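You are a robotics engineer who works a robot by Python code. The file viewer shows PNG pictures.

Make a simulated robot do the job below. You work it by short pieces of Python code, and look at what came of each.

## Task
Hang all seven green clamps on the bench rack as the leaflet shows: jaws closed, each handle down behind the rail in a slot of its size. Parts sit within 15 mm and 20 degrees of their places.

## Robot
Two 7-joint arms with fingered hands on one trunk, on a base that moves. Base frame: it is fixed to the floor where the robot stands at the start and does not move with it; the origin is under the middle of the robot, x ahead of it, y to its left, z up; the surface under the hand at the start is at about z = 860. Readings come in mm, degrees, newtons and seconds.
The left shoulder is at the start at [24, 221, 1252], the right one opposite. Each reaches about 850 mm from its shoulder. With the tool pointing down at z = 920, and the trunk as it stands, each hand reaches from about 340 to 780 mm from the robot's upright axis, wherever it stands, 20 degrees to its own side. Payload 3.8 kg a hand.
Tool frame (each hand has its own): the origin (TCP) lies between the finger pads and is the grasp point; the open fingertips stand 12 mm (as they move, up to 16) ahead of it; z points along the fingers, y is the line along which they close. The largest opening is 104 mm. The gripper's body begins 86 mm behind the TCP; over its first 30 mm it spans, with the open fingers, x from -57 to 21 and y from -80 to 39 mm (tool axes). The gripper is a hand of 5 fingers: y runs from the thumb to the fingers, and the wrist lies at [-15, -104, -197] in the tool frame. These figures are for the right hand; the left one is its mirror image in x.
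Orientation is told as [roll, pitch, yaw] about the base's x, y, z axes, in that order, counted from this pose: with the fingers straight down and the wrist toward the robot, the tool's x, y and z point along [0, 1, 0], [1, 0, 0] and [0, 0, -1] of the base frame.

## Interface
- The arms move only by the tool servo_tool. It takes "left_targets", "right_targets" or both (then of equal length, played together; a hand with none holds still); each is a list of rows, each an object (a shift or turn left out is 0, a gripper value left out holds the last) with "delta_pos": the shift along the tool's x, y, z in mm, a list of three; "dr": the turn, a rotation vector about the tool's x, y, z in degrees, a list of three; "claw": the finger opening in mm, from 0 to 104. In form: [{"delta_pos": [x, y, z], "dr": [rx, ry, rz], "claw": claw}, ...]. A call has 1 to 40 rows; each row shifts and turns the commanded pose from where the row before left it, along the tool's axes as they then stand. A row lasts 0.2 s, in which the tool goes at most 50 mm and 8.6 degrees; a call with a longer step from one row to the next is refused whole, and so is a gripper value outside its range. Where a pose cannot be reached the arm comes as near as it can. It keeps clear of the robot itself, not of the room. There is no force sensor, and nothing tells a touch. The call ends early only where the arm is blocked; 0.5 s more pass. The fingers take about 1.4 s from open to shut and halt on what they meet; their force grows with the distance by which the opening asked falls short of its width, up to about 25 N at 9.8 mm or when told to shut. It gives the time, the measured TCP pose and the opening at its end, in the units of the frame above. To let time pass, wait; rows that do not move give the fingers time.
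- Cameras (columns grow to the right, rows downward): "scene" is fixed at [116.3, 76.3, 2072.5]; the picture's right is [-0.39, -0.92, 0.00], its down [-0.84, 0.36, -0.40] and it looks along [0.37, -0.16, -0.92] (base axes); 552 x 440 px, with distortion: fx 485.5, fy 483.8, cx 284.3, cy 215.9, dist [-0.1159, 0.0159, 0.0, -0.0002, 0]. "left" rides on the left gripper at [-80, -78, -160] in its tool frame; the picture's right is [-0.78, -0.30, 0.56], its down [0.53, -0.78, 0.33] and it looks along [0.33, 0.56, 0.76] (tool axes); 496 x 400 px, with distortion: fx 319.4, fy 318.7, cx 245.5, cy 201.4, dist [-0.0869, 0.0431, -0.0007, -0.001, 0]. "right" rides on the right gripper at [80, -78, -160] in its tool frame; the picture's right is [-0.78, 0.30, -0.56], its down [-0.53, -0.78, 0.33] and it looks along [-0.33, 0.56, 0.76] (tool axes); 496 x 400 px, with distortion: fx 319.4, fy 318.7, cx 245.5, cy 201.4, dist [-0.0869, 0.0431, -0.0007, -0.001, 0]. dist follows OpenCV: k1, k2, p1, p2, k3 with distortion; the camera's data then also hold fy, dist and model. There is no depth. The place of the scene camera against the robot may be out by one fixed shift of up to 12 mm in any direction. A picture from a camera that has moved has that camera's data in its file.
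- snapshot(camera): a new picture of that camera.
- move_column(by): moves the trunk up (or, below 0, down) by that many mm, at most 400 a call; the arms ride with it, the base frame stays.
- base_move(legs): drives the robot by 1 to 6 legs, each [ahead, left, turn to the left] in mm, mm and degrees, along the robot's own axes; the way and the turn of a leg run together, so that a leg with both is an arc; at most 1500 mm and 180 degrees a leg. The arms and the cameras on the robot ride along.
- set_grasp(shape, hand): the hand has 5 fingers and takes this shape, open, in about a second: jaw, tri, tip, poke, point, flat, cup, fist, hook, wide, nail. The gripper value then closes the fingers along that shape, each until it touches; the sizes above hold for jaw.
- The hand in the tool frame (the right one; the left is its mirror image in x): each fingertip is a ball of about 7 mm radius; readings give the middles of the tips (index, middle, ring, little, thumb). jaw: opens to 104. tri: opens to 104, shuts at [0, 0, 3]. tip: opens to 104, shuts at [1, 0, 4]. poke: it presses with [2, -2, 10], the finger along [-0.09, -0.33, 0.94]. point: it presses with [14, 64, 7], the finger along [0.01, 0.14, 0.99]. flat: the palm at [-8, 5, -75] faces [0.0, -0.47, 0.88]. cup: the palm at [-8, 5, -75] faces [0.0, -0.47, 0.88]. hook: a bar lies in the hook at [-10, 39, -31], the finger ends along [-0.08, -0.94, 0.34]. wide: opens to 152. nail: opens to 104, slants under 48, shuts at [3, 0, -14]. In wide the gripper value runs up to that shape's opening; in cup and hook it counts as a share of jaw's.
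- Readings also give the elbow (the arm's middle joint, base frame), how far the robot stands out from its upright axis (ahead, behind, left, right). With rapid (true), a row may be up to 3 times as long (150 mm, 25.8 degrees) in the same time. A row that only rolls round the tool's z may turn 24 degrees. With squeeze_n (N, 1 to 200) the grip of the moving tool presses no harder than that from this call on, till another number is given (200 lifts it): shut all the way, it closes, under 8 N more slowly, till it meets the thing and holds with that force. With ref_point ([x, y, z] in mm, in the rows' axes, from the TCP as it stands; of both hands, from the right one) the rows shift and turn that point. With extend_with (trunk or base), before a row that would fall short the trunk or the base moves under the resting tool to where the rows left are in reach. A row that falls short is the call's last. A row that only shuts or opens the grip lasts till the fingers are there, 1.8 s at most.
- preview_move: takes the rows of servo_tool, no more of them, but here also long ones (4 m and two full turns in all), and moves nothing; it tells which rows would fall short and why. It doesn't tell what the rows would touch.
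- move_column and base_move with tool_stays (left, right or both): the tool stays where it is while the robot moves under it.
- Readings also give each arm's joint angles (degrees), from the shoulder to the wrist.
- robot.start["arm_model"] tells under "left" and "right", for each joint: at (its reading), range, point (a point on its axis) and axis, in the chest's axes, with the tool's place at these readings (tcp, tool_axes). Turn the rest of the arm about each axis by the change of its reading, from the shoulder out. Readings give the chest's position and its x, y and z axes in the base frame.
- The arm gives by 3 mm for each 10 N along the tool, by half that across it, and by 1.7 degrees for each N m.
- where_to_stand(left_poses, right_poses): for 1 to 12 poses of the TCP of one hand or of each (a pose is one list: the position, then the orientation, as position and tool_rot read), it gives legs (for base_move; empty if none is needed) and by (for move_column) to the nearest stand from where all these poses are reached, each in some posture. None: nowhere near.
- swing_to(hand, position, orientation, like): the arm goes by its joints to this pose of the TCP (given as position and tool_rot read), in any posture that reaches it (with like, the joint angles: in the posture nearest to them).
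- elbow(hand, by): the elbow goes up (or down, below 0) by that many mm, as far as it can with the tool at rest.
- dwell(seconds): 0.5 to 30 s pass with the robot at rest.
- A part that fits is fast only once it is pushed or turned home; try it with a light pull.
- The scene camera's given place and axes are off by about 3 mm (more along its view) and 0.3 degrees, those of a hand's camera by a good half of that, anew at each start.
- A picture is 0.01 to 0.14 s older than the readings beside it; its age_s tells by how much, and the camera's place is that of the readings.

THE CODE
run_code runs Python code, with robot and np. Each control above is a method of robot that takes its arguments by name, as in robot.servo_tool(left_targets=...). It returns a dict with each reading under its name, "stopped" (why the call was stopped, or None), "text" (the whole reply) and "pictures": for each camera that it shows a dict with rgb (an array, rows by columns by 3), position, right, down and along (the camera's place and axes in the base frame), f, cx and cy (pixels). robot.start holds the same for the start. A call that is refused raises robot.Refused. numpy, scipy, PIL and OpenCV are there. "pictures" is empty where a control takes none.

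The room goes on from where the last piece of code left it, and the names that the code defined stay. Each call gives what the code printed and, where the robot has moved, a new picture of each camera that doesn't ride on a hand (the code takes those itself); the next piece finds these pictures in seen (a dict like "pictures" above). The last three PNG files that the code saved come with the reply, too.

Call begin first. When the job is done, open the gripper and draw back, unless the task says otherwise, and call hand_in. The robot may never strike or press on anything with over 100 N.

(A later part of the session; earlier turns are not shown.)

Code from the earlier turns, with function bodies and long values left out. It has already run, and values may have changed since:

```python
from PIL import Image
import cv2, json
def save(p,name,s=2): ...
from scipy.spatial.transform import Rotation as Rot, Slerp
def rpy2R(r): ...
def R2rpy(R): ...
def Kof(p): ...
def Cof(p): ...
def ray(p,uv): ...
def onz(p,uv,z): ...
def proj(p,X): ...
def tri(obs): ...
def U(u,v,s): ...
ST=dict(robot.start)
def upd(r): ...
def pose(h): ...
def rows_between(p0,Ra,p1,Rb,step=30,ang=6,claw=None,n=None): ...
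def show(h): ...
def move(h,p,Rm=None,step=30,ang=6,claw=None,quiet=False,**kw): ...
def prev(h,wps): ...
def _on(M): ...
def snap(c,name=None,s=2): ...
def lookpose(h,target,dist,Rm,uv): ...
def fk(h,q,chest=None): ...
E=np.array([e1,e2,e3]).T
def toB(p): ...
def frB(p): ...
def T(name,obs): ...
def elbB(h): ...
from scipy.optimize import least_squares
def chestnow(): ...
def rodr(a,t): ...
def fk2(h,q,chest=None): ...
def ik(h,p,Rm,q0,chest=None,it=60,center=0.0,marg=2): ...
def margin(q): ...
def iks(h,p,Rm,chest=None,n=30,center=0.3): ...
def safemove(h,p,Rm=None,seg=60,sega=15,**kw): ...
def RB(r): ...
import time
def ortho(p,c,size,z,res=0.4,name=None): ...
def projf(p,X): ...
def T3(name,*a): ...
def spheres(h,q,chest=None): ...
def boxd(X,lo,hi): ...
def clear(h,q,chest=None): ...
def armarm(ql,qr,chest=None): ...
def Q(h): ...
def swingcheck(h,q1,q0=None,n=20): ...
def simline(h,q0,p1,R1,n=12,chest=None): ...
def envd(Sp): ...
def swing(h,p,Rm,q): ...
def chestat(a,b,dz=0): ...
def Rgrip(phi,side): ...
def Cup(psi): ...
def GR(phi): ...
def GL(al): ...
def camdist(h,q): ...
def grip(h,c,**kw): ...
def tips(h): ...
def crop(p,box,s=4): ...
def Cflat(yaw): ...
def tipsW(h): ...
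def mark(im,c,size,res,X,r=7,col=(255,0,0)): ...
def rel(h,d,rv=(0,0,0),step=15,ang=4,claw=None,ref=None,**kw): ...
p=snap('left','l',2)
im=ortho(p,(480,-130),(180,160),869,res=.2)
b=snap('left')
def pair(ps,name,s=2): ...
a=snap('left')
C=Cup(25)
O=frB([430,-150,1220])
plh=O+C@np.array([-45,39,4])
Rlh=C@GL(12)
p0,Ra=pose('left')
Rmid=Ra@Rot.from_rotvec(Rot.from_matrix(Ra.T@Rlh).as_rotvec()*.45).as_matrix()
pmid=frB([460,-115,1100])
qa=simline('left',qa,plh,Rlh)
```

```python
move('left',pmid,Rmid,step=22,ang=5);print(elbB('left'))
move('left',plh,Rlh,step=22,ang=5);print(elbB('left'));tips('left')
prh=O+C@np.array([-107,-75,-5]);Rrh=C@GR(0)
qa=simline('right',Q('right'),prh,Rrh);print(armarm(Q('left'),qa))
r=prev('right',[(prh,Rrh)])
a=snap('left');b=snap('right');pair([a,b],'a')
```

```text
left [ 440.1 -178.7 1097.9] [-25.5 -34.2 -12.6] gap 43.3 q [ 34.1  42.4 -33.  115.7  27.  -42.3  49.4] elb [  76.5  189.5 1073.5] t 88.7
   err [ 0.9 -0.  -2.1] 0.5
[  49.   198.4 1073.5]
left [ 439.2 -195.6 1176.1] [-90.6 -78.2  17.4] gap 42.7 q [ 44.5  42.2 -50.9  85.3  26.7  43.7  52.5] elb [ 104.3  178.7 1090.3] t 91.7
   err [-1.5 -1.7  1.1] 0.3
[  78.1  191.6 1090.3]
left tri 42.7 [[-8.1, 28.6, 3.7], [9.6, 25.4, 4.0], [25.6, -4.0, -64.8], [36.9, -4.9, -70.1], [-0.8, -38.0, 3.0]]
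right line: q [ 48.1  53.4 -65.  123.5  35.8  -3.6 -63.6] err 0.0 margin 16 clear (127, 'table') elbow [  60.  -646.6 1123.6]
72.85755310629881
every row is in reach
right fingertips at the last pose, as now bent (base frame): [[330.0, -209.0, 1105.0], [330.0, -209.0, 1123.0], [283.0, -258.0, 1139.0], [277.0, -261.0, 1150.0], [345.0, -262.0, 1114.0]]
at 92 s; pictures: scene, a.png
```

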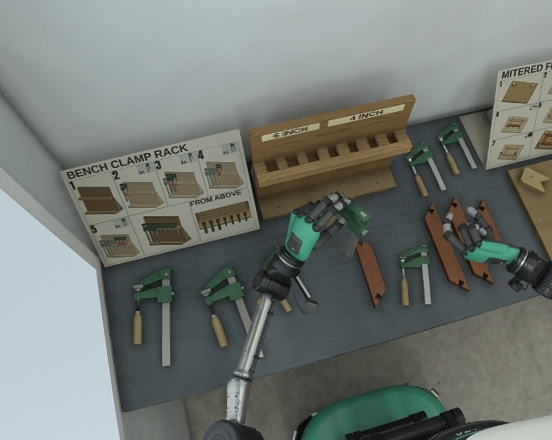

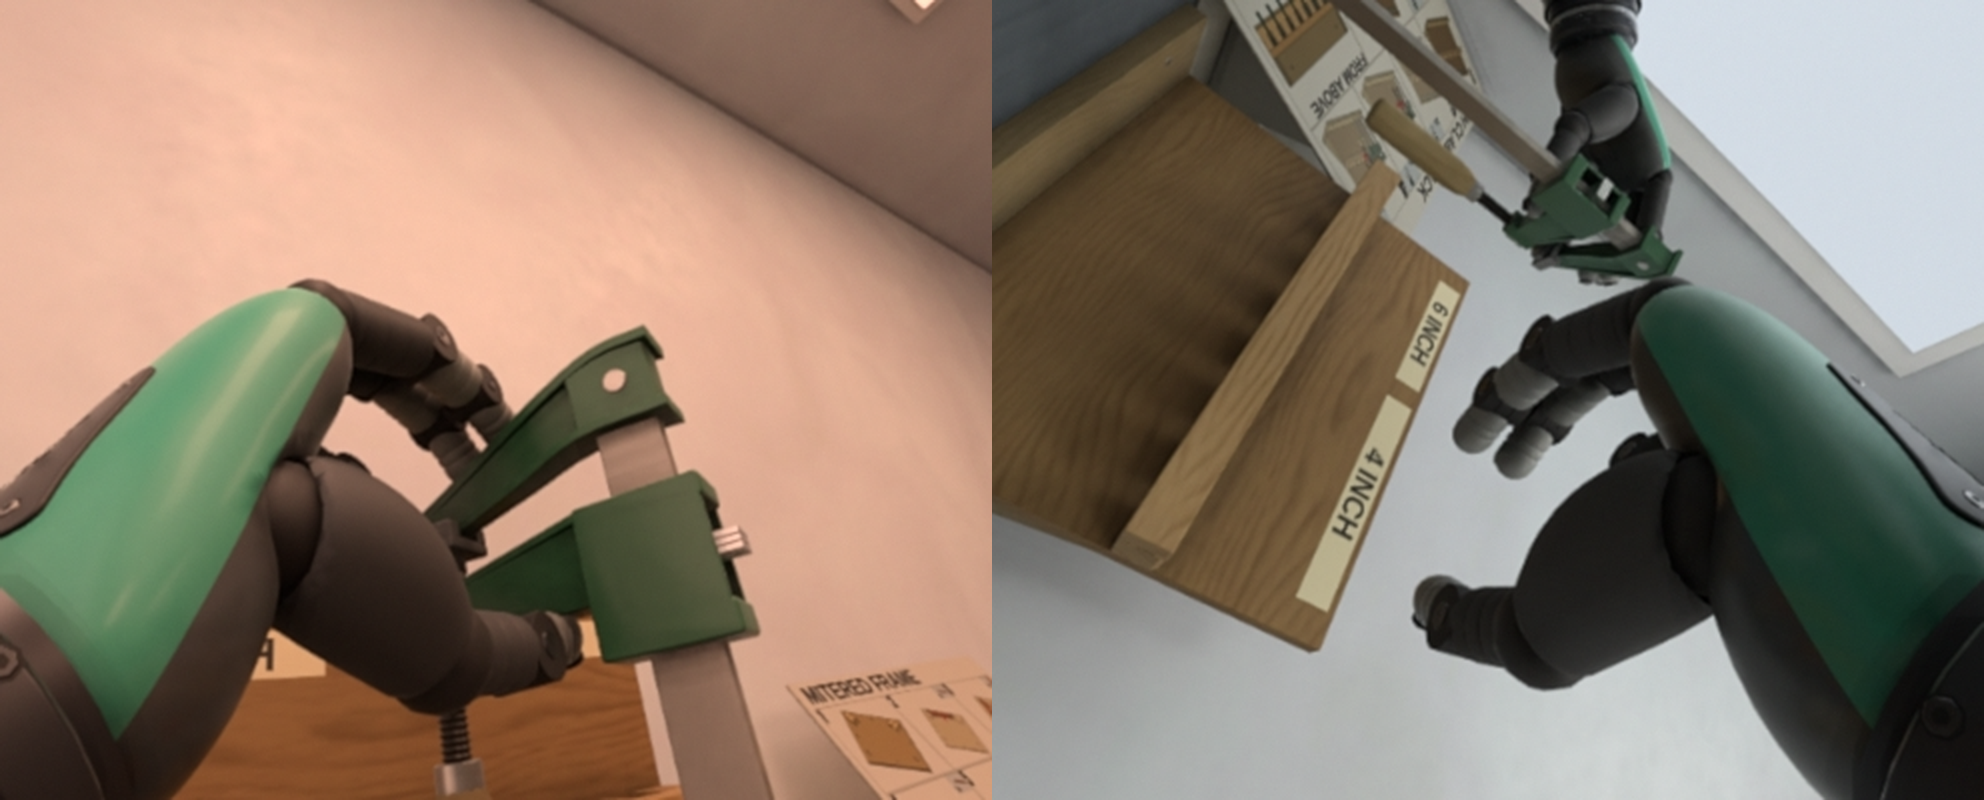

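```python
from scipy.ndimage import map_coordinates, gaussian_filter
M6=dict(Lb=247.,bw=9.5,bt=2.6,b0=-87.2,b1=-46.3,bv0=-16.,bv1=19.5,bk=9.,vh=72.,Lh=189.,r=10.,h0=-128.,s0=-101.,s1=-82.,sr=3.8,f0=-110.,f1=-104.,fr=6.5,j0=-26.5,jv0=-14.5,jv1=13.,jk=7.5)
M4=dict(Lb=158.,bw=7.5,bt=2.,b0=-48.5,b1=-28.,bv0=-11.5,bv1=12.,bk=6.,vh=57.,Lh=165.,r=8.,h0=-112.,s0=-91.,s1=-68.,sr=3.2,f0=-98.,f1=-93.,fr=5.,j0=-18.,jv0=-11.,jv1=10.,jk=5.5)
def boxes(m): return [([-m['Lb'],-m['bw'],-m['bt']],[m['b0'],m['bw'],m['bt']]),([m['b0'],m['bv0'],-m['bk']],[m['b1'],m['bv1'],m['bk']]),([m['b1'],-m['bw'],-m['bt']],[m['j0'],m['bw'],m['bt']])]
def samples(m,cam,sel=None):
    "cam in clamp frame; returns points, tangents, selection"
    Pn=[];Tn=[];keep=[]
    for bi,(lo,hi) in enumerate(boxes(m)):
        lo=np.array(lo);hi=np.array(hi)
        for ax in range(3):
            o=[i for i in range(3) if i!=ax];n=[(22,3,0),(5,5,2),(2,0,0)][bi][ax]
            for s1 in(0,1):
                for s2 in(0,1):
                    vis=[(cam[i]>hi[i]) if s else (cam[i]<lo[i]) for i,s in zip(o,(s1,s2))]
                    k=(vis[0]!=vis[1])
                    if bi==0 and ax==1 and s1==1:k=False
                    for t in (np.arange(n)+.7)/(n+.4):
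                        X=np.zeros(3);X[ax]=lo[ax]+t*(hi[ax]-lo[ax]);X[o[0]]=(lo,hi)[s1][o[0]];X[o[1]]=(lo,hi)[s2][o[1]]
                        Pn.append(X);Tn.append(np.eye(3)[ax]);keep.append(k)
    d=np.array([0,m['vh']-cam[1],-cam[2]]);D=np.linalg.norm(d);d/=D;nn=np.array([0,-d[2],d[1]])
    for u0,u1,r,n in((-m['Lh']+6,m['h0'],m['r'],12),(m['s0'],m['s1'],m['sr'],4),(m['f0']+1,m['f1']-1,m['fr'],2)):
        for s in(-1,1):
            for u in np.linspace(u0,u1,n): Pn.append(np.array([u,m['vh'],0])+r*(s*nn*np.sqrt(1-(r/D)**2)-d*r/D));Tn.append(np.array([1.,0,0]));keep.append(True)
    sg=1 if cam[0]<-m['Lh'] else -1
    for an in np.radians([-35,-18,0,18,35]):
        Pn.append(np.array([-m['Lh'],m['vh'],0])+(m['r']-2)*(sg*d*np.cos(an)+nn*np.sin(an)));Tn.append(-sg*d*np.sin(an)+nn*np.cos(an));keep.append(True)
    Pn=np.array(Pn);Tn=np.array(Tn)
    if sel is None:
        sel=np.array(keep)
        for lo,hi in boxes(m)+[([-76 if m['vh']>65 else -56,m['bv1'],-5],[-50 if m['vh']>65 else -36,m['vh']+8,5])]:
            lo=np.array(lo)+.4;hi=np.array(hi)-.4;dv=cam-Pn+1e-9;t1=(lo-Pn)/dv;t2=(hi-Pn)/dv
            tn=np.minimum(t1,t2).max(1);tf=np.maximum(t1,t2).min(1);sel&=~((tf>tn)&(tf>0))
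    return Pn[sel],Tn[sel],sel
def handsph():
    out=[]
    for h in('left','right'):
        p,Rm=pose(h);sx=-1 if h=='left' else 1;tp=np.array(ST[h+'_fingertips']);L_=[]
        for i,bs in enumerate(([12,22,-72],[-10,22,-72],[-28,20,-76],[-45,16,-82])):
            bs=np.array(bs,float)*[sx,1,1];mid=(bs+tp[i])/2+[0,12,0]
            for t in np.linspace(0,1,4):L_+=[[*(tp[i]+(mid-tp[i])*t),9],[*(mid+(bs-mid)*t),11]]
        bs=np.array([5*sx,-38,-85.])
        for t in np.linspace(0,1,8):L_.append([*(tp[4]+(bs-tp[4])*t),9+14*t])
        L_+=[[-12*sx,-5,-100,32],[-12*sx,-35,-130,36],[-15*sx,-70,-165,38],[-15*sx,-104,-197,45]]
        L_=np.array(L_);out.append(np.c_[L_[:,:3]@Rm.T+p,L_[:,3]])
    return np.vstack(out)
def shot(c):
    p=snap(c);p['occ']=handsph();p['poses']={h:pose(h) for h in('left','right')};return p
def occluded(p,X):
    if 'occ' not in p: return np.zeros(len(X),bool)
    o=np.array(p['position']);d=X-o;L_=np.linalg.norm(d,axis=1);d=d/L_[:,None];c=p['occ'][:,:3]-o
    t=d@c.T;dist2=(c*c).sum(1)[None]-t*t;return ((dist2<p['occ'][:,3][None]**2)&(t>0)&(t<L_[:,None]+3)).any(1)
def findedge(p,uv,n,rng):
    if 'f32' not in p: p['f32']=gaussian_filter(np.sqrt(p['rgb'].astype(np.float32))*16,(.5,.5,0))
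    s=np.arange(-rng-1,rng+1.01,.25);tg=np.c_[-n[:,1],n[:,0]];prof=0
    for k in(-1.5,0,1.5):
        G=uv[:,None]+s[None,:,None]*n[:,None]+k*tg[:,None]
        prof=prof+np.stack([map_coordinates(p['f32'][...,c],[G[...,1],G[...,0]],order=1,mode='nearest') for c in range(3)],-1)/3
    g=prof[:,8:]-prof[:,:-8];gm=g.mean(-1,keepdims=True);g=np.sqrt((gm**2).sum(-1)+3*((g-gm)**2).sum(-1));s=s[4:-4]
    i=(g*np.exp(-.5*(s/(rng*1.0))**2)).argmax(1)
    for _ in range(4):
        il=np.maximum(i-1,0);ir=np.minimum(i+1,len(s)-1);ar=np.arange(len(i));i=np.where(g[ar,il]>g[ar,i],il,np.where(g[ar,ir]>g[ar,i],ir,i))
    return s[i],g[np.arange(len(i)),i]
def fitclamp(m,O,C,pics,free=(),rngs=(8,6,4,3,2,2),prior=(10,6),verbose=True):
    m=dict(m);cen=np.array([-90,25,0.]);O0,C0,m0=O.copy(),C.copy(),dict(m)
    def unpack(x):
        Cn=C0@Rot.from_rotvec(x[3:6],degrees=True).as_matrix();On=O0+C0@(cen+x[:3])-Cn@cen;mm=dict(m0)
        for k,v in zip(free,x[6:]):mm[k]=m0[k]+v
        return On,Cn,mm
    x=np.zeros(6+len(free))
    for rng in rngs:
        O,C,m=unpack(x);obs=[]
        for p in pics:
            cam=(np.array(p['position'])-O)@C;Pn,Tn,sel=samples(m,cam);X=Pn@C.T+O;uv=projf(p,X);t=projf(p,X+Tn@C.T)-uv;t/=np.linalg.norm(t,axis=1)[:,None];n=np.c_[-t[:,1],t[:,0]]
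            H,W=p['rgb'].shape[:2];ok=(uv[:,0]>4)&(uv[:,0]<W-5)&(uv[:,1]>4)&(uv[:,1]<H-5)&~occluded(p,X)
            s,g=findedge(p,uv,n,rng);ok&=(g>5)&(np.abs(s)<rng-.1);obs.append((p,sel,uv+s[:,None]*n,n,ok))
        def res(x):
            O,C,m=unpack(x);r=[]
            for p,sel,e,n,ok in obs:
                Pn,_,_=samples(m,(np.array(p['position'])-O)@C,sel);r.append((((projf(p,Pn@C.T+O)-e)*n).sum(1))[ok])
            return np.concatenate(r+[x[:3]/prior[0]*.5,x[3:6]/prior[1]*.5,x[6:]/4])
        x=least_squares(res,x,loss='cauchy',f_scale=max(.5,rng/4),diff_step=None,max_nfev=12).x
    O,C,m=unpack(x);r=res(x)[:-len(x)]
    if verbose:print('fit n',[int(o[4].sum()) for o in obs],'inl',int((np.abs(r)<.8).sum()),'med',round(np.median(np.abs(r)),2),'d',x[:6],{k:round(m[k],1) for k in free})
    return O,C,m
def overlay(p,m,O,C,s=2,extra=None):
    im=np.array(Image.fromarray(p['rgb']).resize((p['rgb'].shape[1]*s,p['rgb'].shape[0]*s),Image.LANCZOS))
    if m is not None:
        Pn,_,_=samples(m,(np.array(p['position'])-O)@C);X=Pn@C.T+O;oc=occluded(p,X)
        for q,o in zip((projf(p,X)+.5)*s-.5,oc):
            if np.abs(q).max()<5000: cv2.circle(im,tuple(int(round(v*8)) for v in q),12,(0,120,255) if o else (255,255,0),-1,cv2.LINE_AA,3)
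    if extra is not None:
        for q in (projf(p,extra)+.5)*s-.5:
            if np.abs(q).max()<5000: cv2.circle(im,tuple(int(round(v*8)) for v in q),10,(0,255,255),-1,cv2.LINE_AA,3)
    return im
def ov(ps,m,O,C,name='a',s=2,extra=None): Image.fromarray(np.hstack([overlay(p,m,O,C,s,extra)[:400*s] for p in ps])).save(name+'.png')
def inhand(h,O,C): p,Rm=pose(h);return Rm.T@(O-p),Rm.T@C
def fromhand(h,oc): p,Rm=pose(h);return p+Rm@oc[0],Rm@oc[1]
def desc(m,O,C):
    Cb=E.T@C;print('O',toB(O),'tip',toB(O+C@np.array([-m['Lh'],m['vh'],0])),'lean fwd %.1f left %.1f yaw %.1f'%(np.degrees(np.arcsin(Cb[0,0])),np.degrees(np.arcsin(Cb[1,0])),np.degrees(np.arctan2(Cb[1,1],Cb[0,1]))))
safemove('right',O+C@np.array([-107,-90,-90]),Rrh,seg=100);move('right',prh,Rrh)
a=shot('left');b=shot('right')
G12=GL(12);pl_,Rl_=pose('left');C1=Rl_@G12.T;O1=pl_-C1@np.array([-43,40.5,4])
t=time.time();O1,C1,m1=fitclamp(M6,O1,C1,[a,b],rngs=(12,9,6,4,3,2));print(time.time()-t);desc(M6,O1,C1)
ov([a,b],M6,O1,C1)
```

```text
right [ 341.2 -376.2 1122.1] [-90.3   0.   96.6] gap 38.5 q [ 37.4  72.4 -51.9 125.1  31.9   5.8 -53.1] elb [-106.8 -690.5 1172.1] t 93.2
   err [-2.5  0.5  1.6] 0.5
right [ 346.1 -319.7 1111.4] [-89.7   0.  107. ] gap 38.5 q [ 60.7  67.3 -76.8 119.8  20.7  12.5 -39.9] elb [ -64.7 -682.9 1186.3] t 94.1
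   err [ 1.5  1.7 -1.6] 0.3
right [ 334.2 -238.  1114.5] [-90.2  -0.1 106.9] gap 38.5 q [ 49.6  54.3 -66.6 123.9  19.   -2.8 -46.1] elb [ -33.7 -653.1 1129.3] t 95.3
   err [-0.1 -2.3  1.5] 0.2
fit n [23, 92] inl 95 med 0.31 d [-1.1 -1.8  4.1  2.1  0.4 -0.6] {}
1.4576210975646973
O [ 423.6 -151.  1217.7] tip [ 489.4 -116.5 1029.6] lean fwd -0.5 left -0.6 yaw 27.0
at 95 s; pictures: scene, a.png
```

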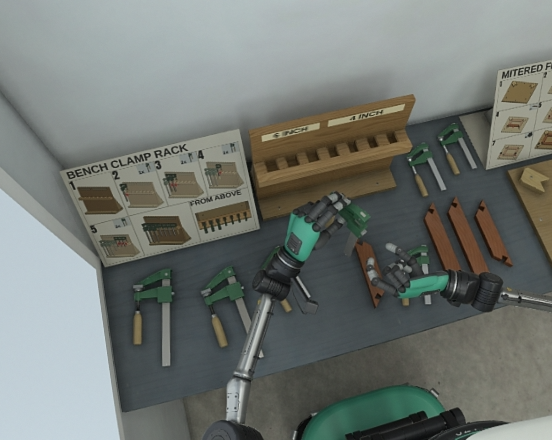

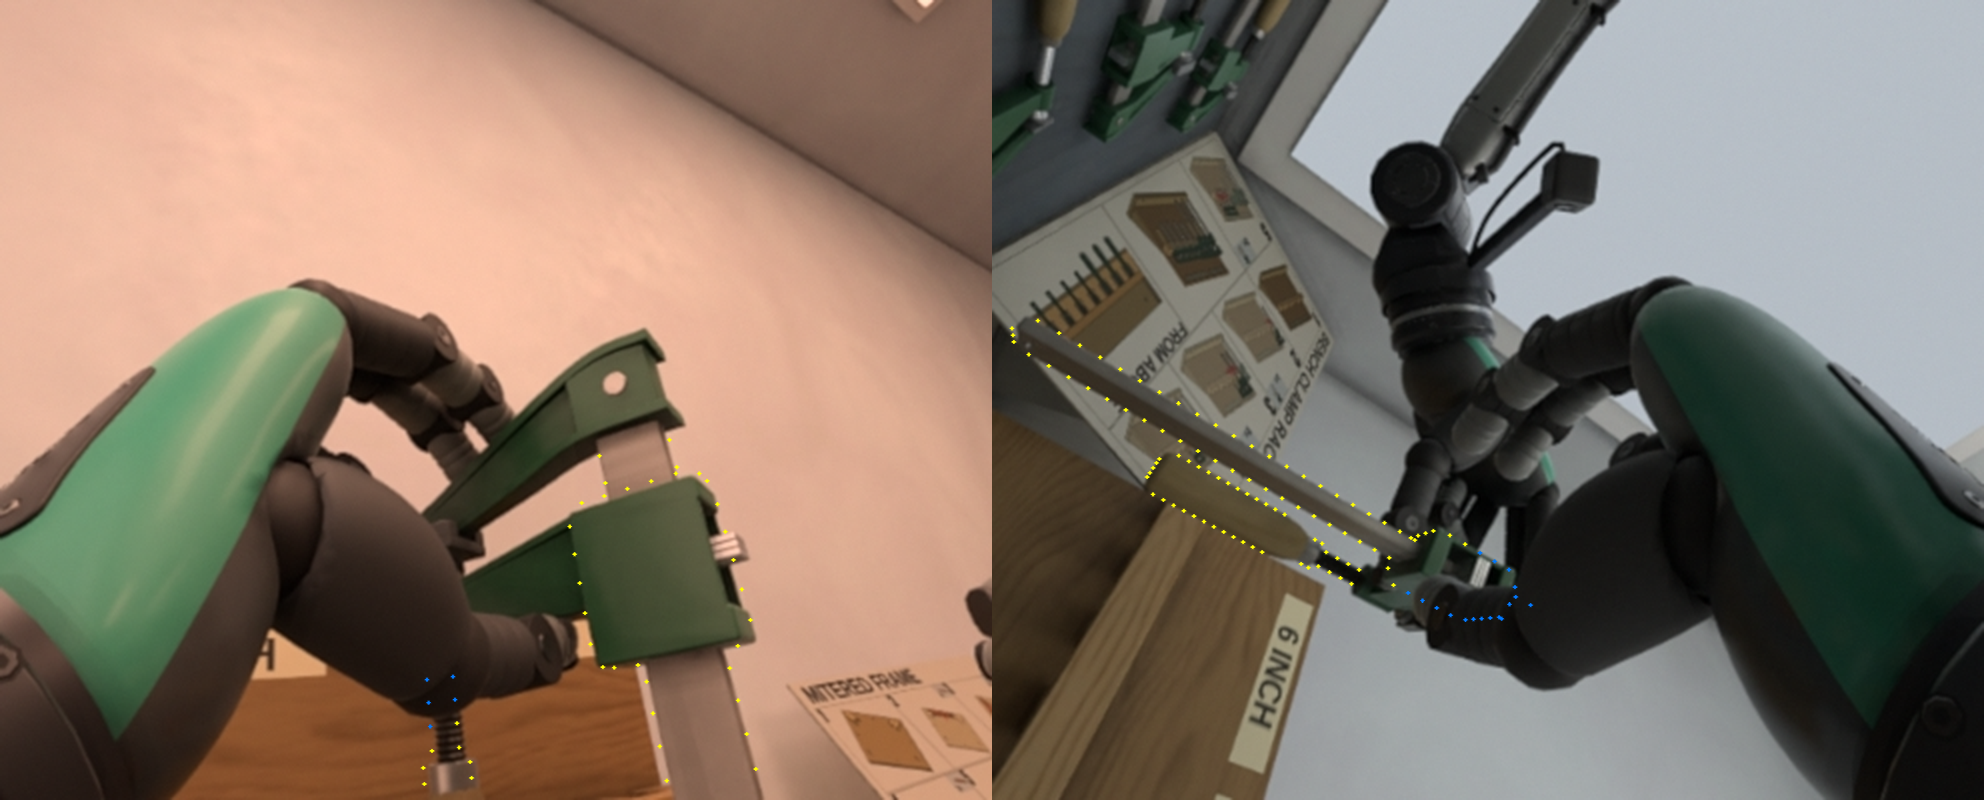

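```python
grip('right',26)
move('right',O1+C1@np.array([-106,-35,0]),C1@GR(0),step=15)
move('right',O1+C1@np.array([-106,-2.5,0]),C1@GR(0),step=10)
a=shot('left');b=shot('right')
O1,C1,m1=fitclamp(M6,O1,C1,[a,b]);desc(M6,O1,C1)
print('right tips in clamp',(tipsW('right')-O1)@C1);print('left tips',(tipsW('left')-O1)@C1)
ov([a,b],M6,O1,C1)
```

```text
right [ 366.7 -220.5 1111.7] [-90.5  -0.3 108.9] gap 25.8 q [ 58.4  48.8 -74.  114.9  20.4   1.3 -44.8] elb [   1.8 -635.  1140.1] t 97.5
   err [ 0.6 -0.9  0.4] 0.2
right [ 396.  -209.  1111.4] [-90.4  -0.3 108.9] gap 25.8 q [ 63.   44.1 -77.2 108.   20.8   3.  -43.4] elb [  27.4 -618.9 1145. ] t 99.3
   err [-0.8  0.1 -0.3] 0.3
fit n [19, 79] inl 80 med 0.26 d [ 0.5  0.  -1.8  0.  -0.4  0.7] {}
O [ 425.2 -151.6 1218.5] tip [ 489.5 -119.2 1029.5] lean fwd -0.0 left 0.1 yaw 27.0
right tips in clamp [[-115.8    1.2   21.8]
 [ -98.     0.9   22.7]
 [ -81.8  -58.7   -5.2]
 [ -71.1  -65.5   -6.8]
 [-107.4   -0.6  -19.2]]
left tips [[-12.9  40.2  -2.6]
 [-19.6  56.8  -3.4]
 [-51.6  68.6  65.1]
 [-54.9  79.6  70.1]
 [-80.   35.7  -1.9]]
at 99 s; pictures: scene, a.png
```

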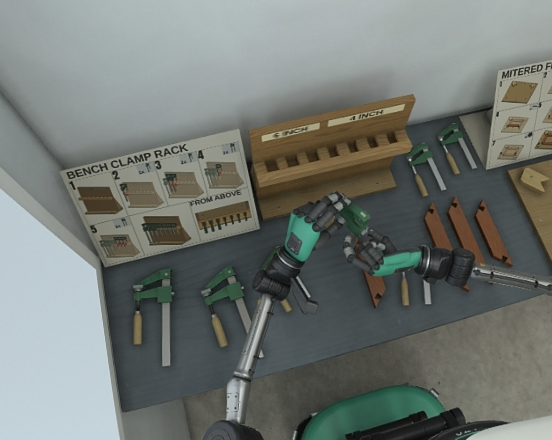

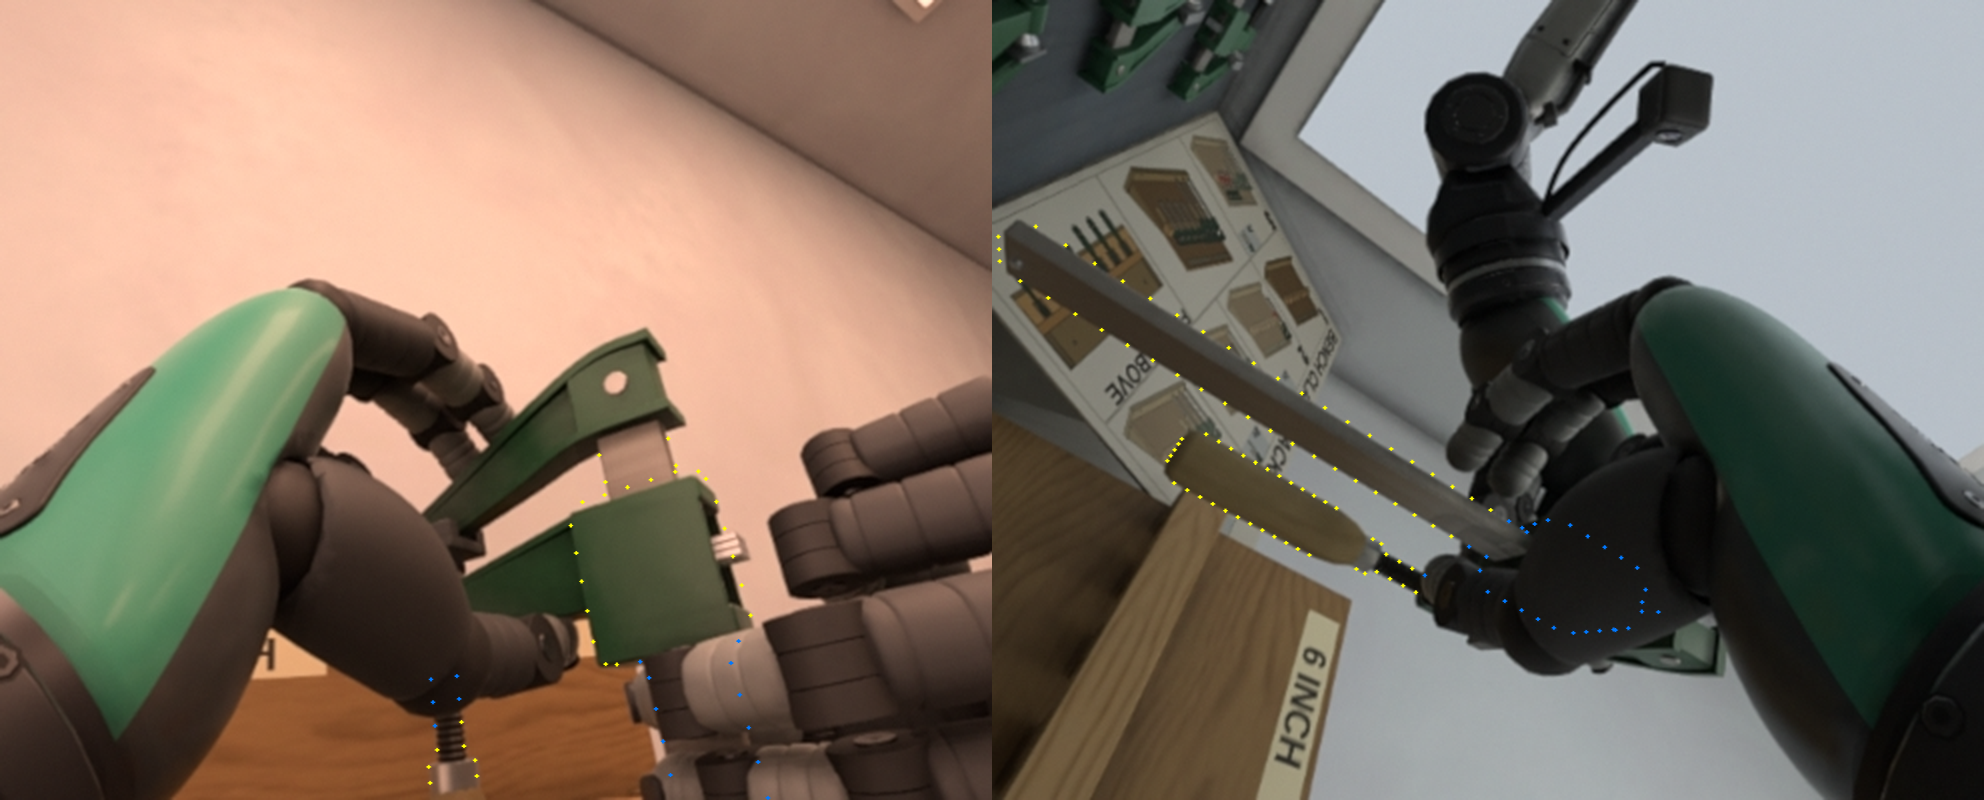

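```python
rel('right',toB(C1@np.array([0,1,-1.5])))
grip('right',0,squeeze_n=200);tips('right')
b0=shot('right')
grip('left',60);tips('left');upd(robot.dwell(seconds=1.5));tips('right')
a=shot('left');b=shot('right')
O1,C1,m1=fitclamp(M6,O1,C1,[a,b]);desc(M6,O1,C1)
print('right tips in clamp',((tipsW('right')-O1)@C1)[[0,1,4]]);print('left tips',((tipsW('left')-O1)@C1)[[0,1,4]])
ov([a,b],M6,O1,C1)
```

```text
right B [ 424.  -154.1 1110.6] [-90.5  -0.3 108.9] gap 25.8 err [ 1.  -2.1 -0.8]
right tri 1.9 [[11.1, 4.8, 3.1], [-13.9, 5.8, 3.5], [-25.4, -7.0, -60.9], [-35.5, -8.2, -65.5], [-0.6, -8.2, 2.1]]
left tri 61.1 [[-8.6, 36.7, 4.1], [8.2, 36.9, 4.2], [25.6, -7.0, -55.7], [36.8, -9.6, -63.6], [-0.1, -40.8, 3.1]]
right tri 0.4 [[10.5, 6.1, 3.7], [-10.7, 6.0, 4.2], [-24.8, -5.4, -66.1], [-36.5, -5.1, -71.1], [1.6, -8.6, 1.9]]
fit n [16, 39] inl 40 med 0.5 d [-3.9 -1.2  0.2 -2.4  0.9  0.6] {}
O [ 425.  -151.8 1214.9] tip [ 487.6 -120.5 1025.1] lean fwd 0.9 left -0.4 yaw 24.7
right tips in clamp [[-113.5    4.3    3.3]
 [ -92.3    4.2    3.3]
 [-104.6    2.8  -11.4]]
left tips [[ -2.2  40.8  -0.9]
 [ -4.3  57.3   0.8]
 [-79.3  34.4   0.4]]
at 105 s; pictures: scene, a.png
```

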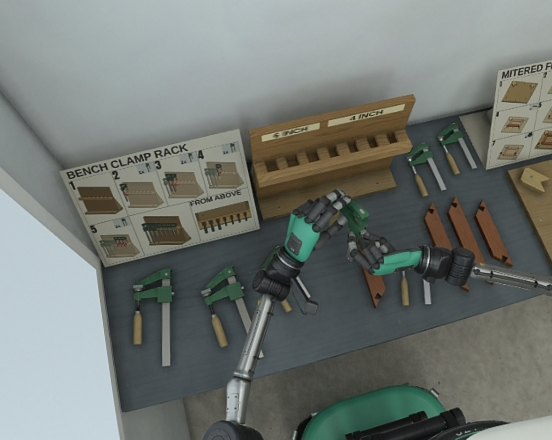

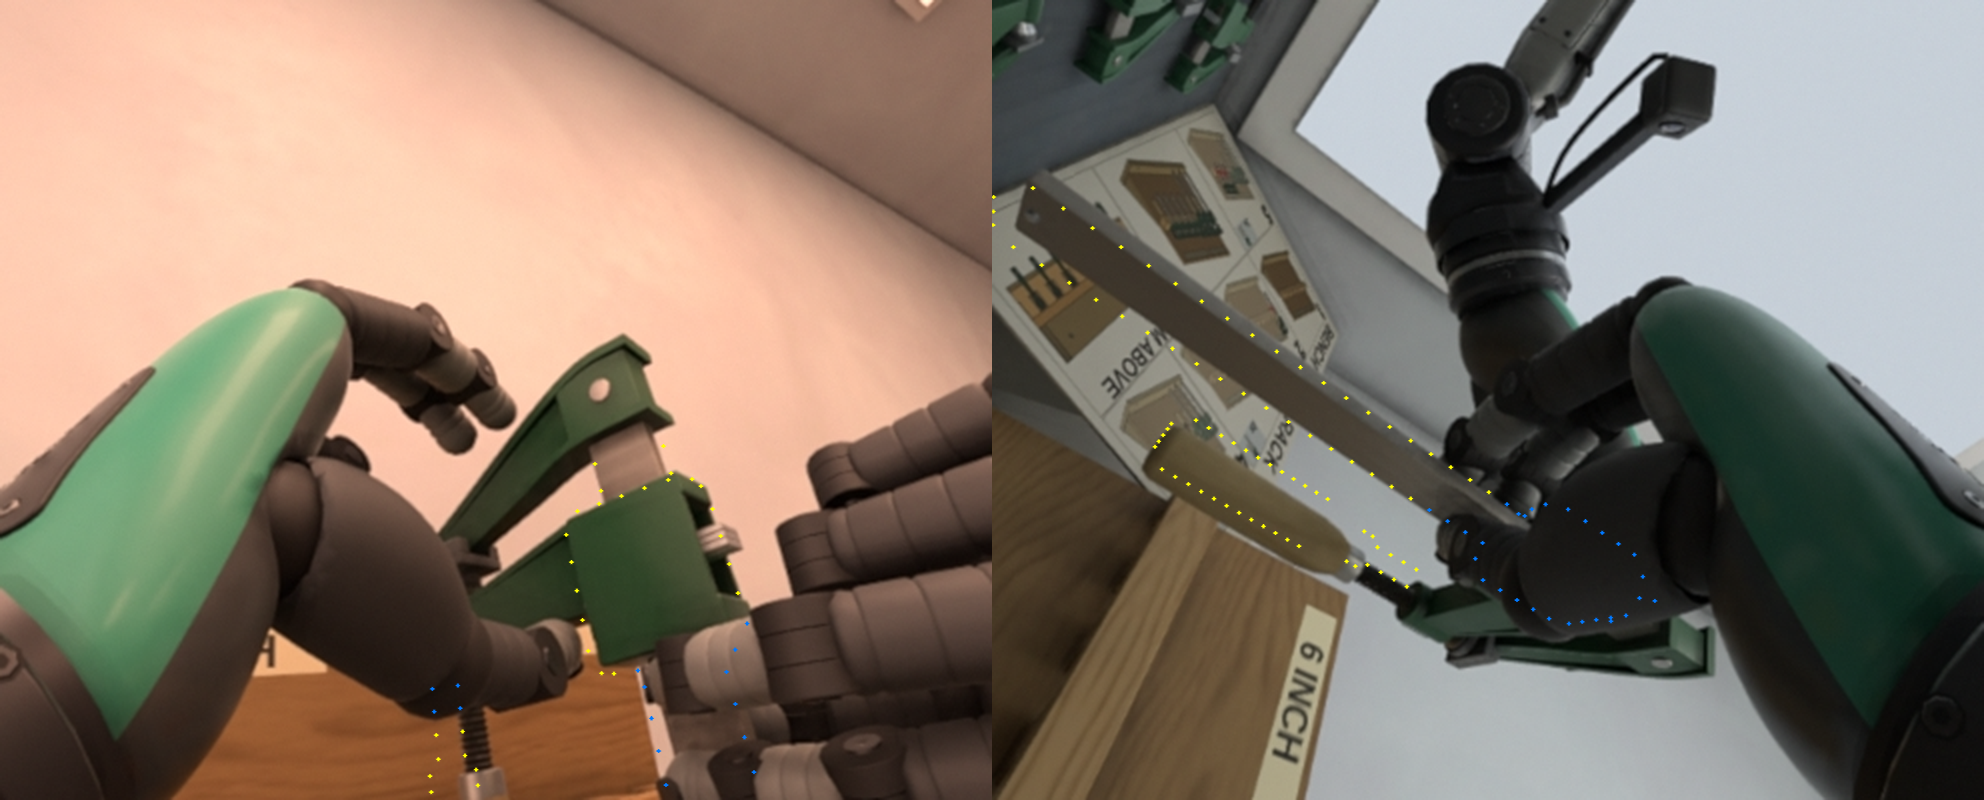

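```python
def score(m,O,C,pics,tol=1.0):
    sc=0;nt=0
    for p in pics:
        Pn,Tn,sel=samples(m,(np.array(p['position'])-O)@C);X=Pn@C.T+O;uv=projf(p,X);t=projf(p,X+Tn@C.T)-uv;t/=np.linalg.norm(t,axis=1)[:,None];n=np.c_[-t[:,1],t[:,0]]
        H,W=p['rgb'].shape[:2];ok=(uv[:,0]>4)&(uv[:,0]<W-5)&(uv[:,1]>4)&(uv[:,1]<H-5)&~occluded(p,X)
        s,g=findedge(p,uv,n,2.5);sc+=(ok*np.exp(-.5*(s/tol)**2)*np.minimum(g/10,1)).sum();nt+=ok.sum()
    return sc,nt
def turn(O,C,rv,piv=(-107,0,0)):
    Cn=C@Rot.from_rotvec(rv,degrees=True).as_matrix();piv=np.array(piv,float);return O+C@piv-Cn@piv,Cn
def multifit(m,O,C,pics,rvs,piv=(-107,0,0),**kw):
    best=None
    for rv in rvs:
        o,c=turn(O,C,rv,piv);o,c,_=fitclamp(m,o,c,pics,verbose=False,**kw);s=score(m,o,c,pics)
        if best is None or s[0]>best[0][0]:best=(s,o,c,rv)
    print('score %.0f/%d'%best[0],best[3]);desc(m,best[1],best[2]);return best[1],best[2]
O1,C1=multifit(M6,O1,C1,[a,b],[(y,0,pz) for y in(-6,-12,-18) for pz in(-4,0,4)])
print('right tips in clamp',((tipsW('right')-O1)@C1)[[0,1,4]]);print('left tips',((tipsW('left')-O1)@C1)[[0,1,4]])
ov([a,b],M6,O1,C1)
pair([b0,b],'b')
```

```text
score 82/114 (-6, 0, -4)
O [ 428.5 -154.9 1215.8] tip [ 488.6 -125.3 1024.9] lean fwd 2.4 left -1.9 yaw 19.0
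right tips in clamp [[-114.6    3.6    3.9]
 [ -93.4    3.2    4.6]
 [-105.2    3.4  -10.6]]
left tips [[ -2.7  38.4   7.1]
 [ -4.6  54.7  10.4]
 [-79.8  33.2   5.2]]
at 105 s; pictures: a.png, b.png
```

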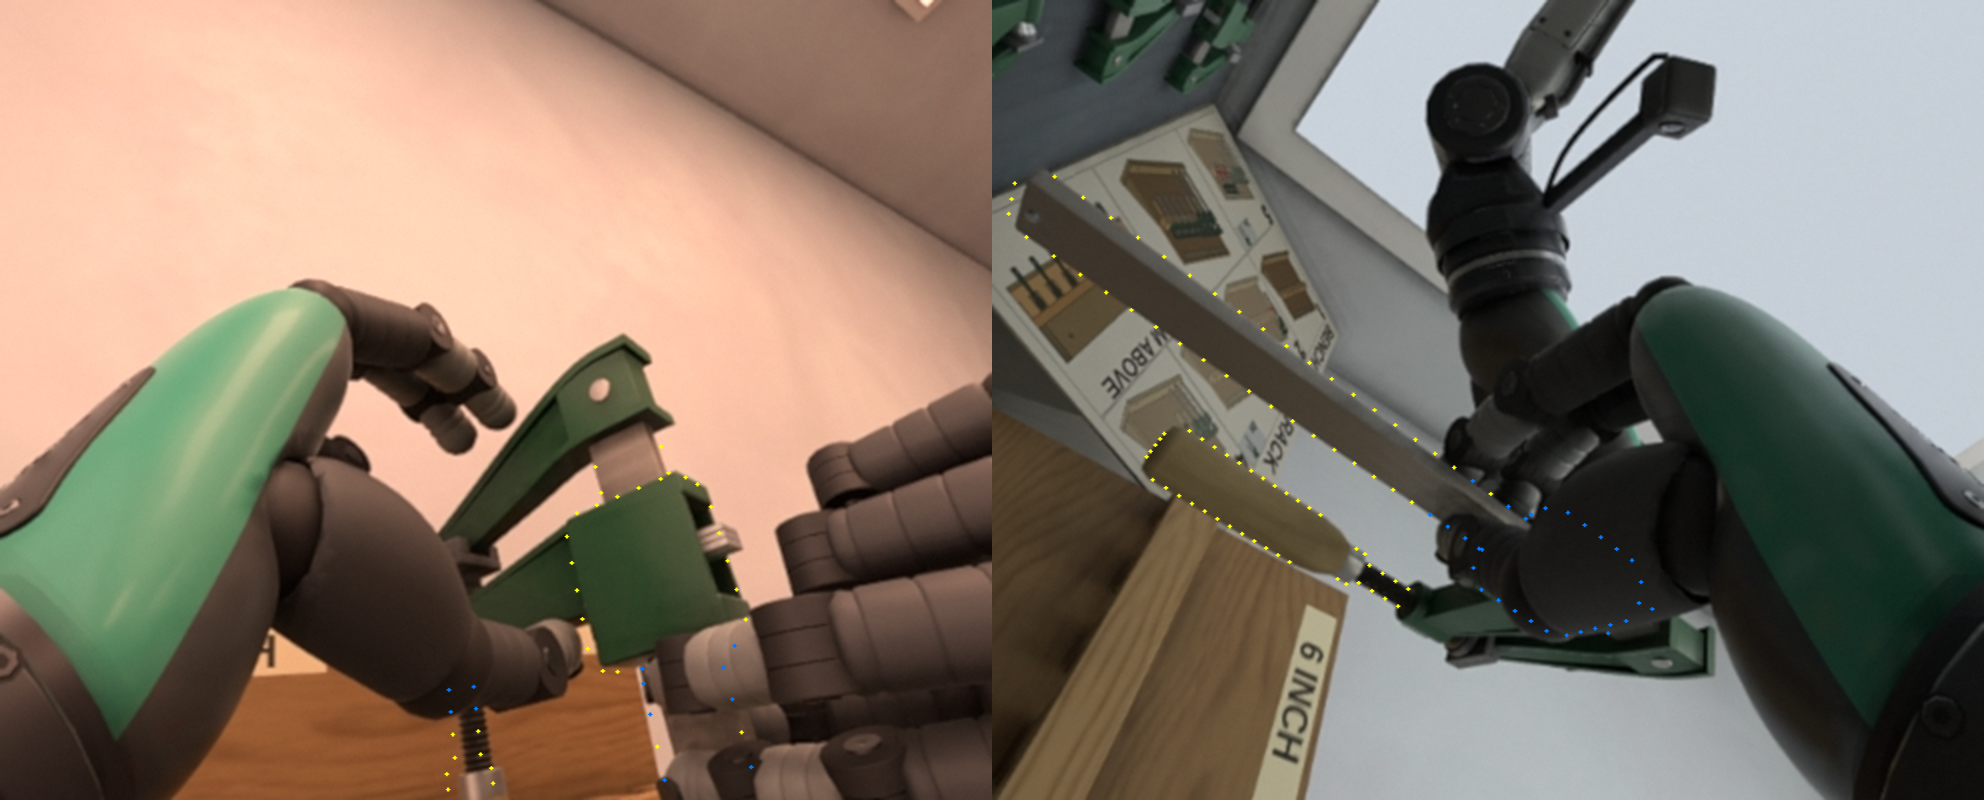

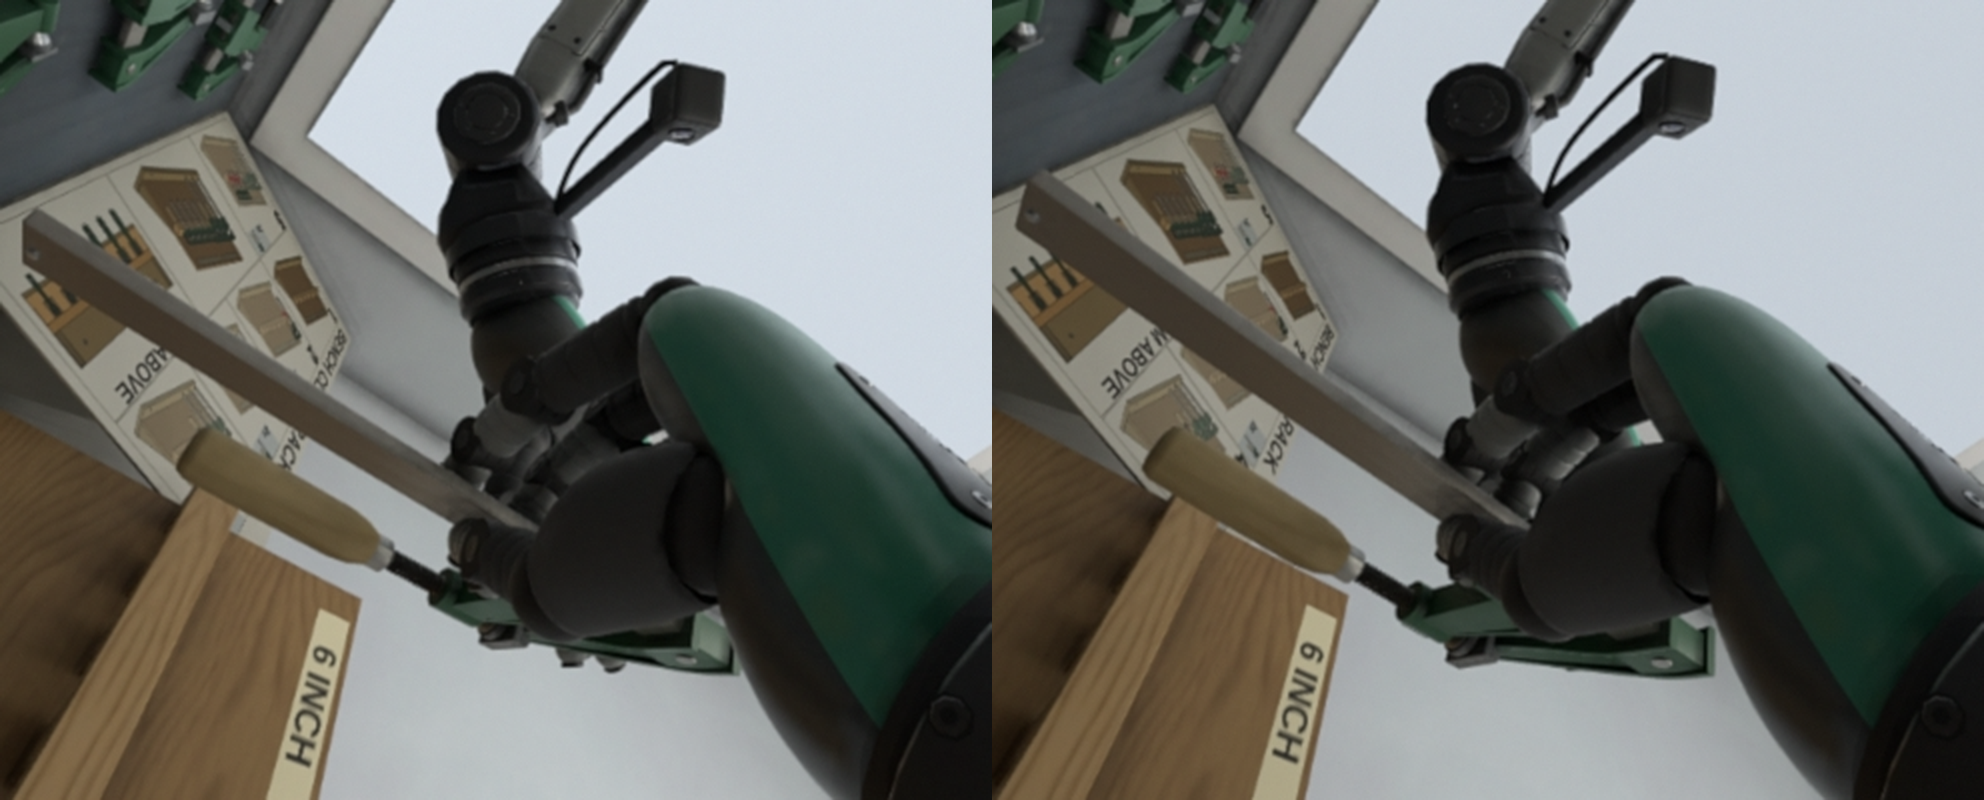

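```python
b0=b
grip('left',74);b1=shot('right');upd(robot.dwell(seconds=3));tips('right')
a=shot('left');b=shot('right')
def blend(p,q,s=2):
    g1=cv2.cvtColor(p['rgb'],cv2.COLOR_RGB2GRAY);g2=cv2.cvtColor(q['rgb'],cv2.COLOR_RGB2GRAY)
    return {'rgb':np.dstack([g1,g2,g2])}
pair([blend(b0,b1),blend(b1,b)],'b');pair([a,b],'a')
```

```text
right tri 1.4 [[4.1, 5.5, 3.0], [-9.2, 6.6, 3.9], [-24.8, -5.4, -66.1], [-36.5, -5.1, -71.1], [-3.9, -7.0, 1.5]]
at 109 s; pictures: scene, b.png, a.png
```

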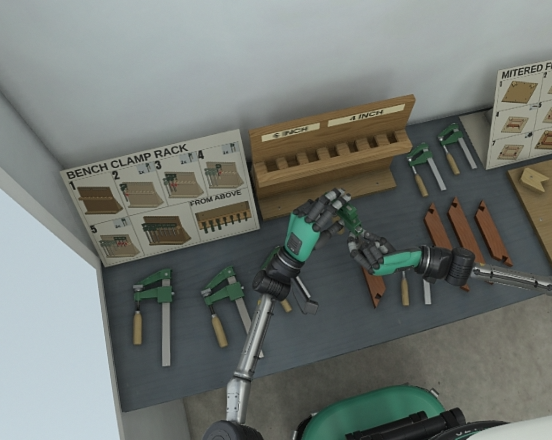

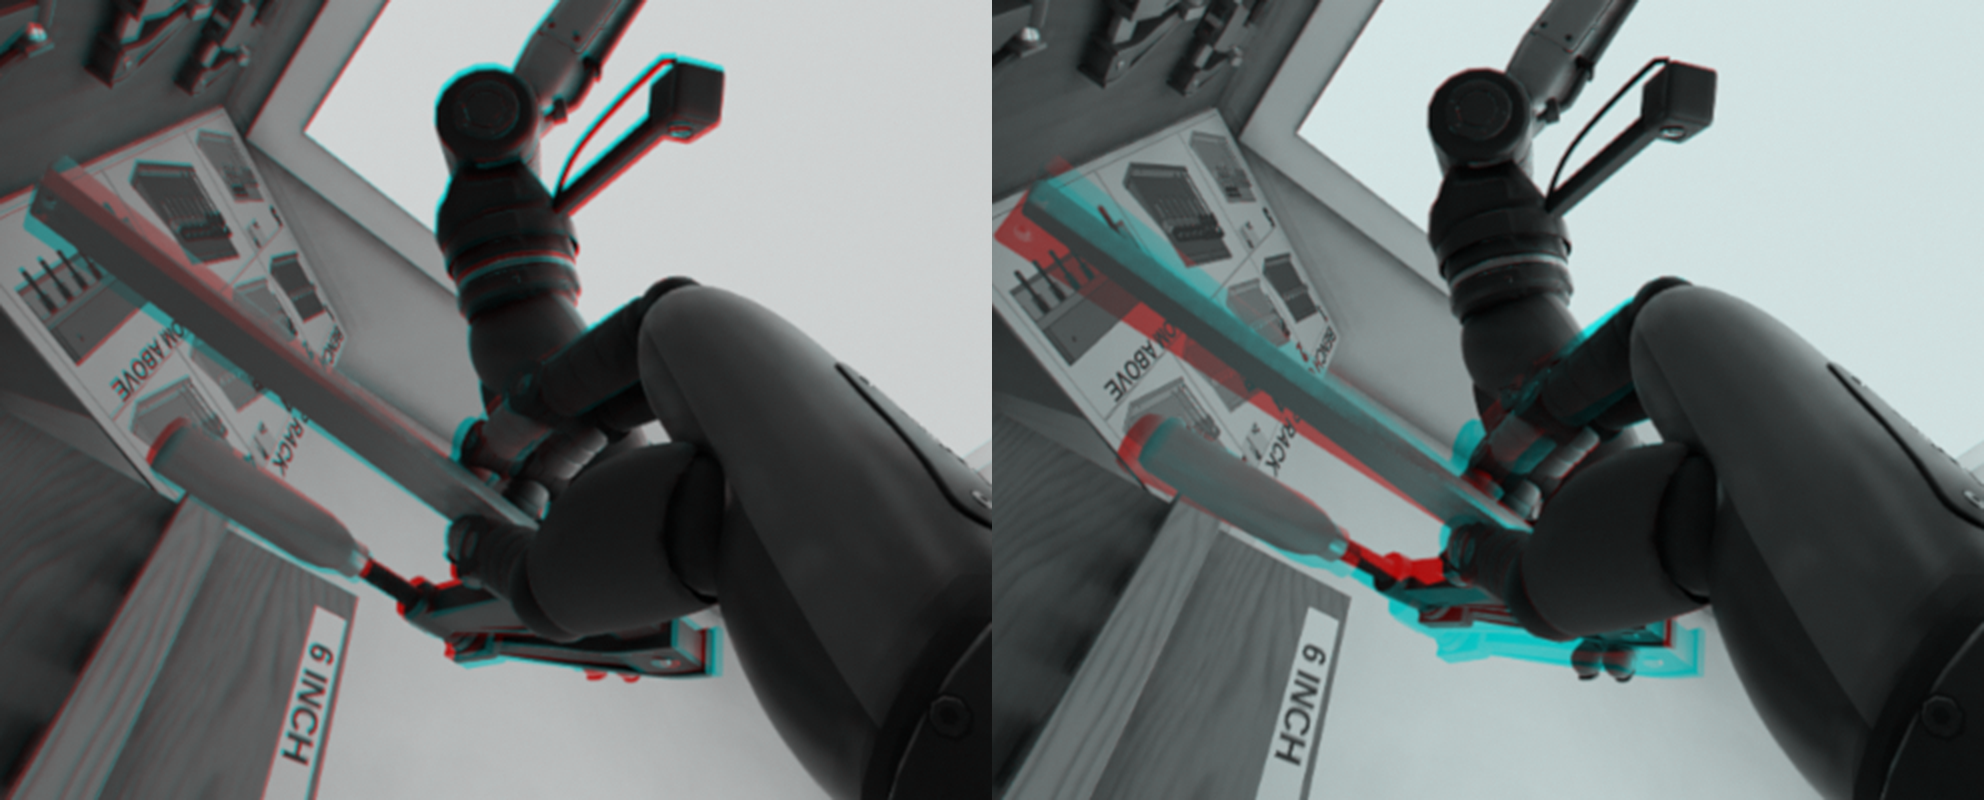

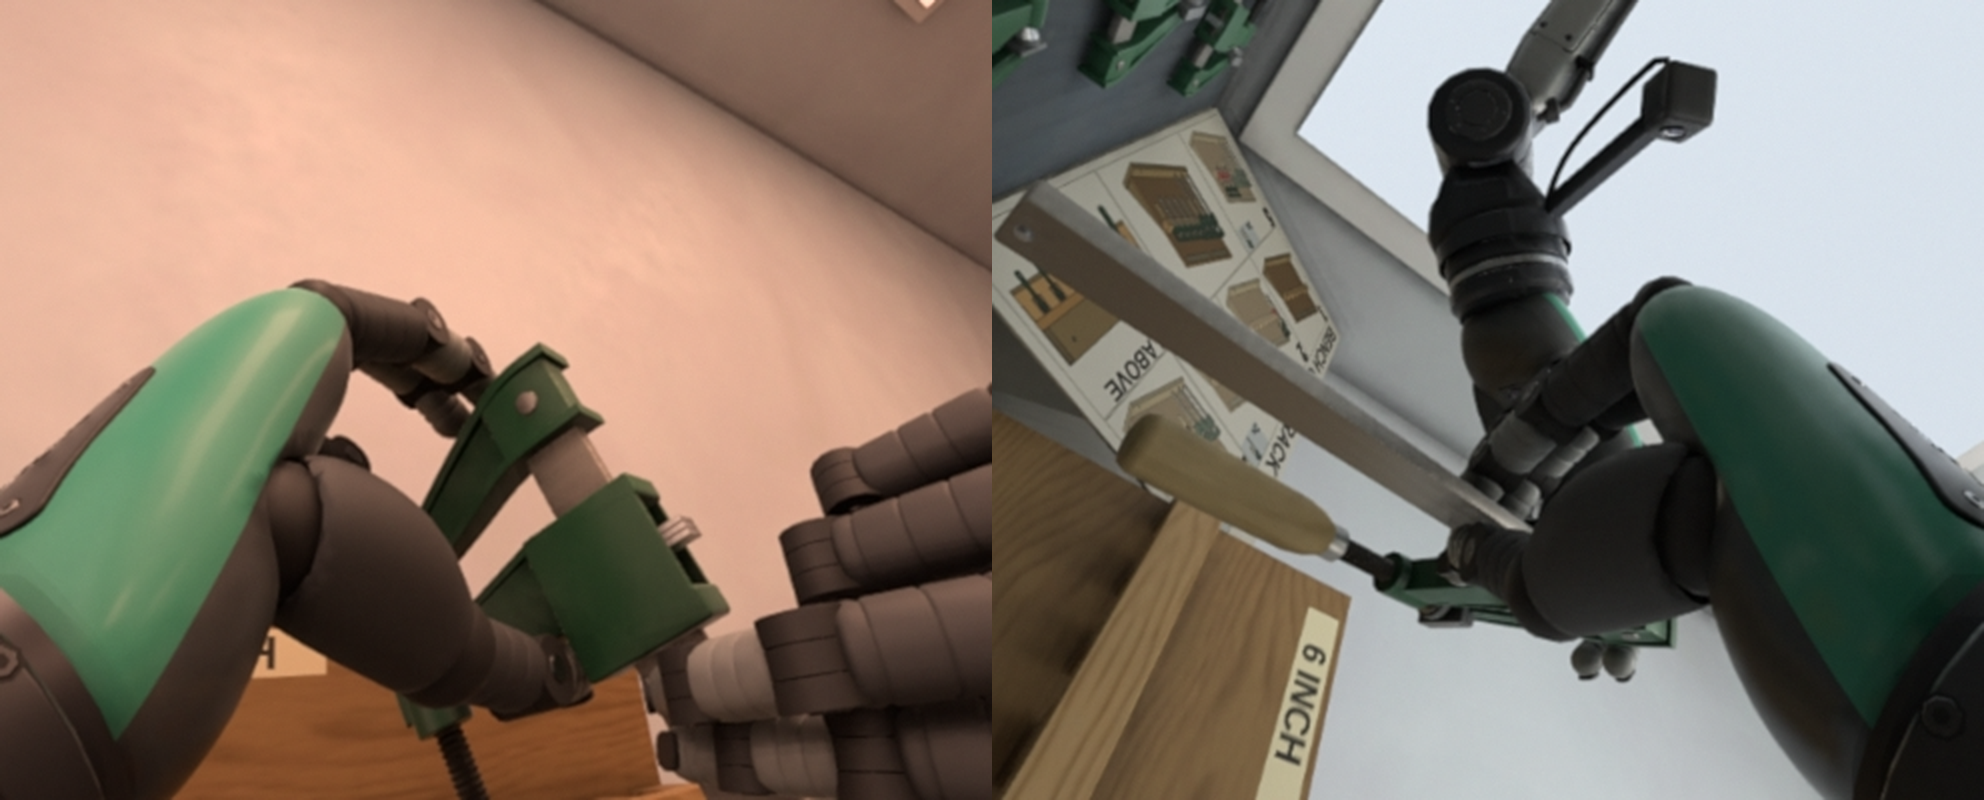

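```python
Op,Cp=O1,C1
O1,C1=multifit(M6,Op,Cp,[a,b],[(y,r_,pz) for y in(-4,4) for r_ in (-4,2) for pz in(8,13,18)],piv=(-103,0,0),rngs=(12,8,5,3,2))
print('right tips in clamp',((tipsW('right')-O1)@C1)[[0,1,4]]);print('left tips',((tipsW('left')-O1)@C1)[[0,1,4]])
ov([a,b],M6,O1,C1)
```

```text
score 75/108 (4, -4, 8)
O [ 441.8 -132.1 1216.1] tip [ 473.6 -140.6 1016.6] lean fwd 10.0 left 10.9 yaw 22.8
right tips in clamp [[-112.2    5.1    4.8]
 [ -99.     2.6    4.4]
 [-106.1    2.6   -8.6]]
left tips [[  9.4  18.  -11.8]
 [  9.3  34.7 -10.1]
 [-81.4  29.   -2.3]]
at 109 s; pictures: a.png
```

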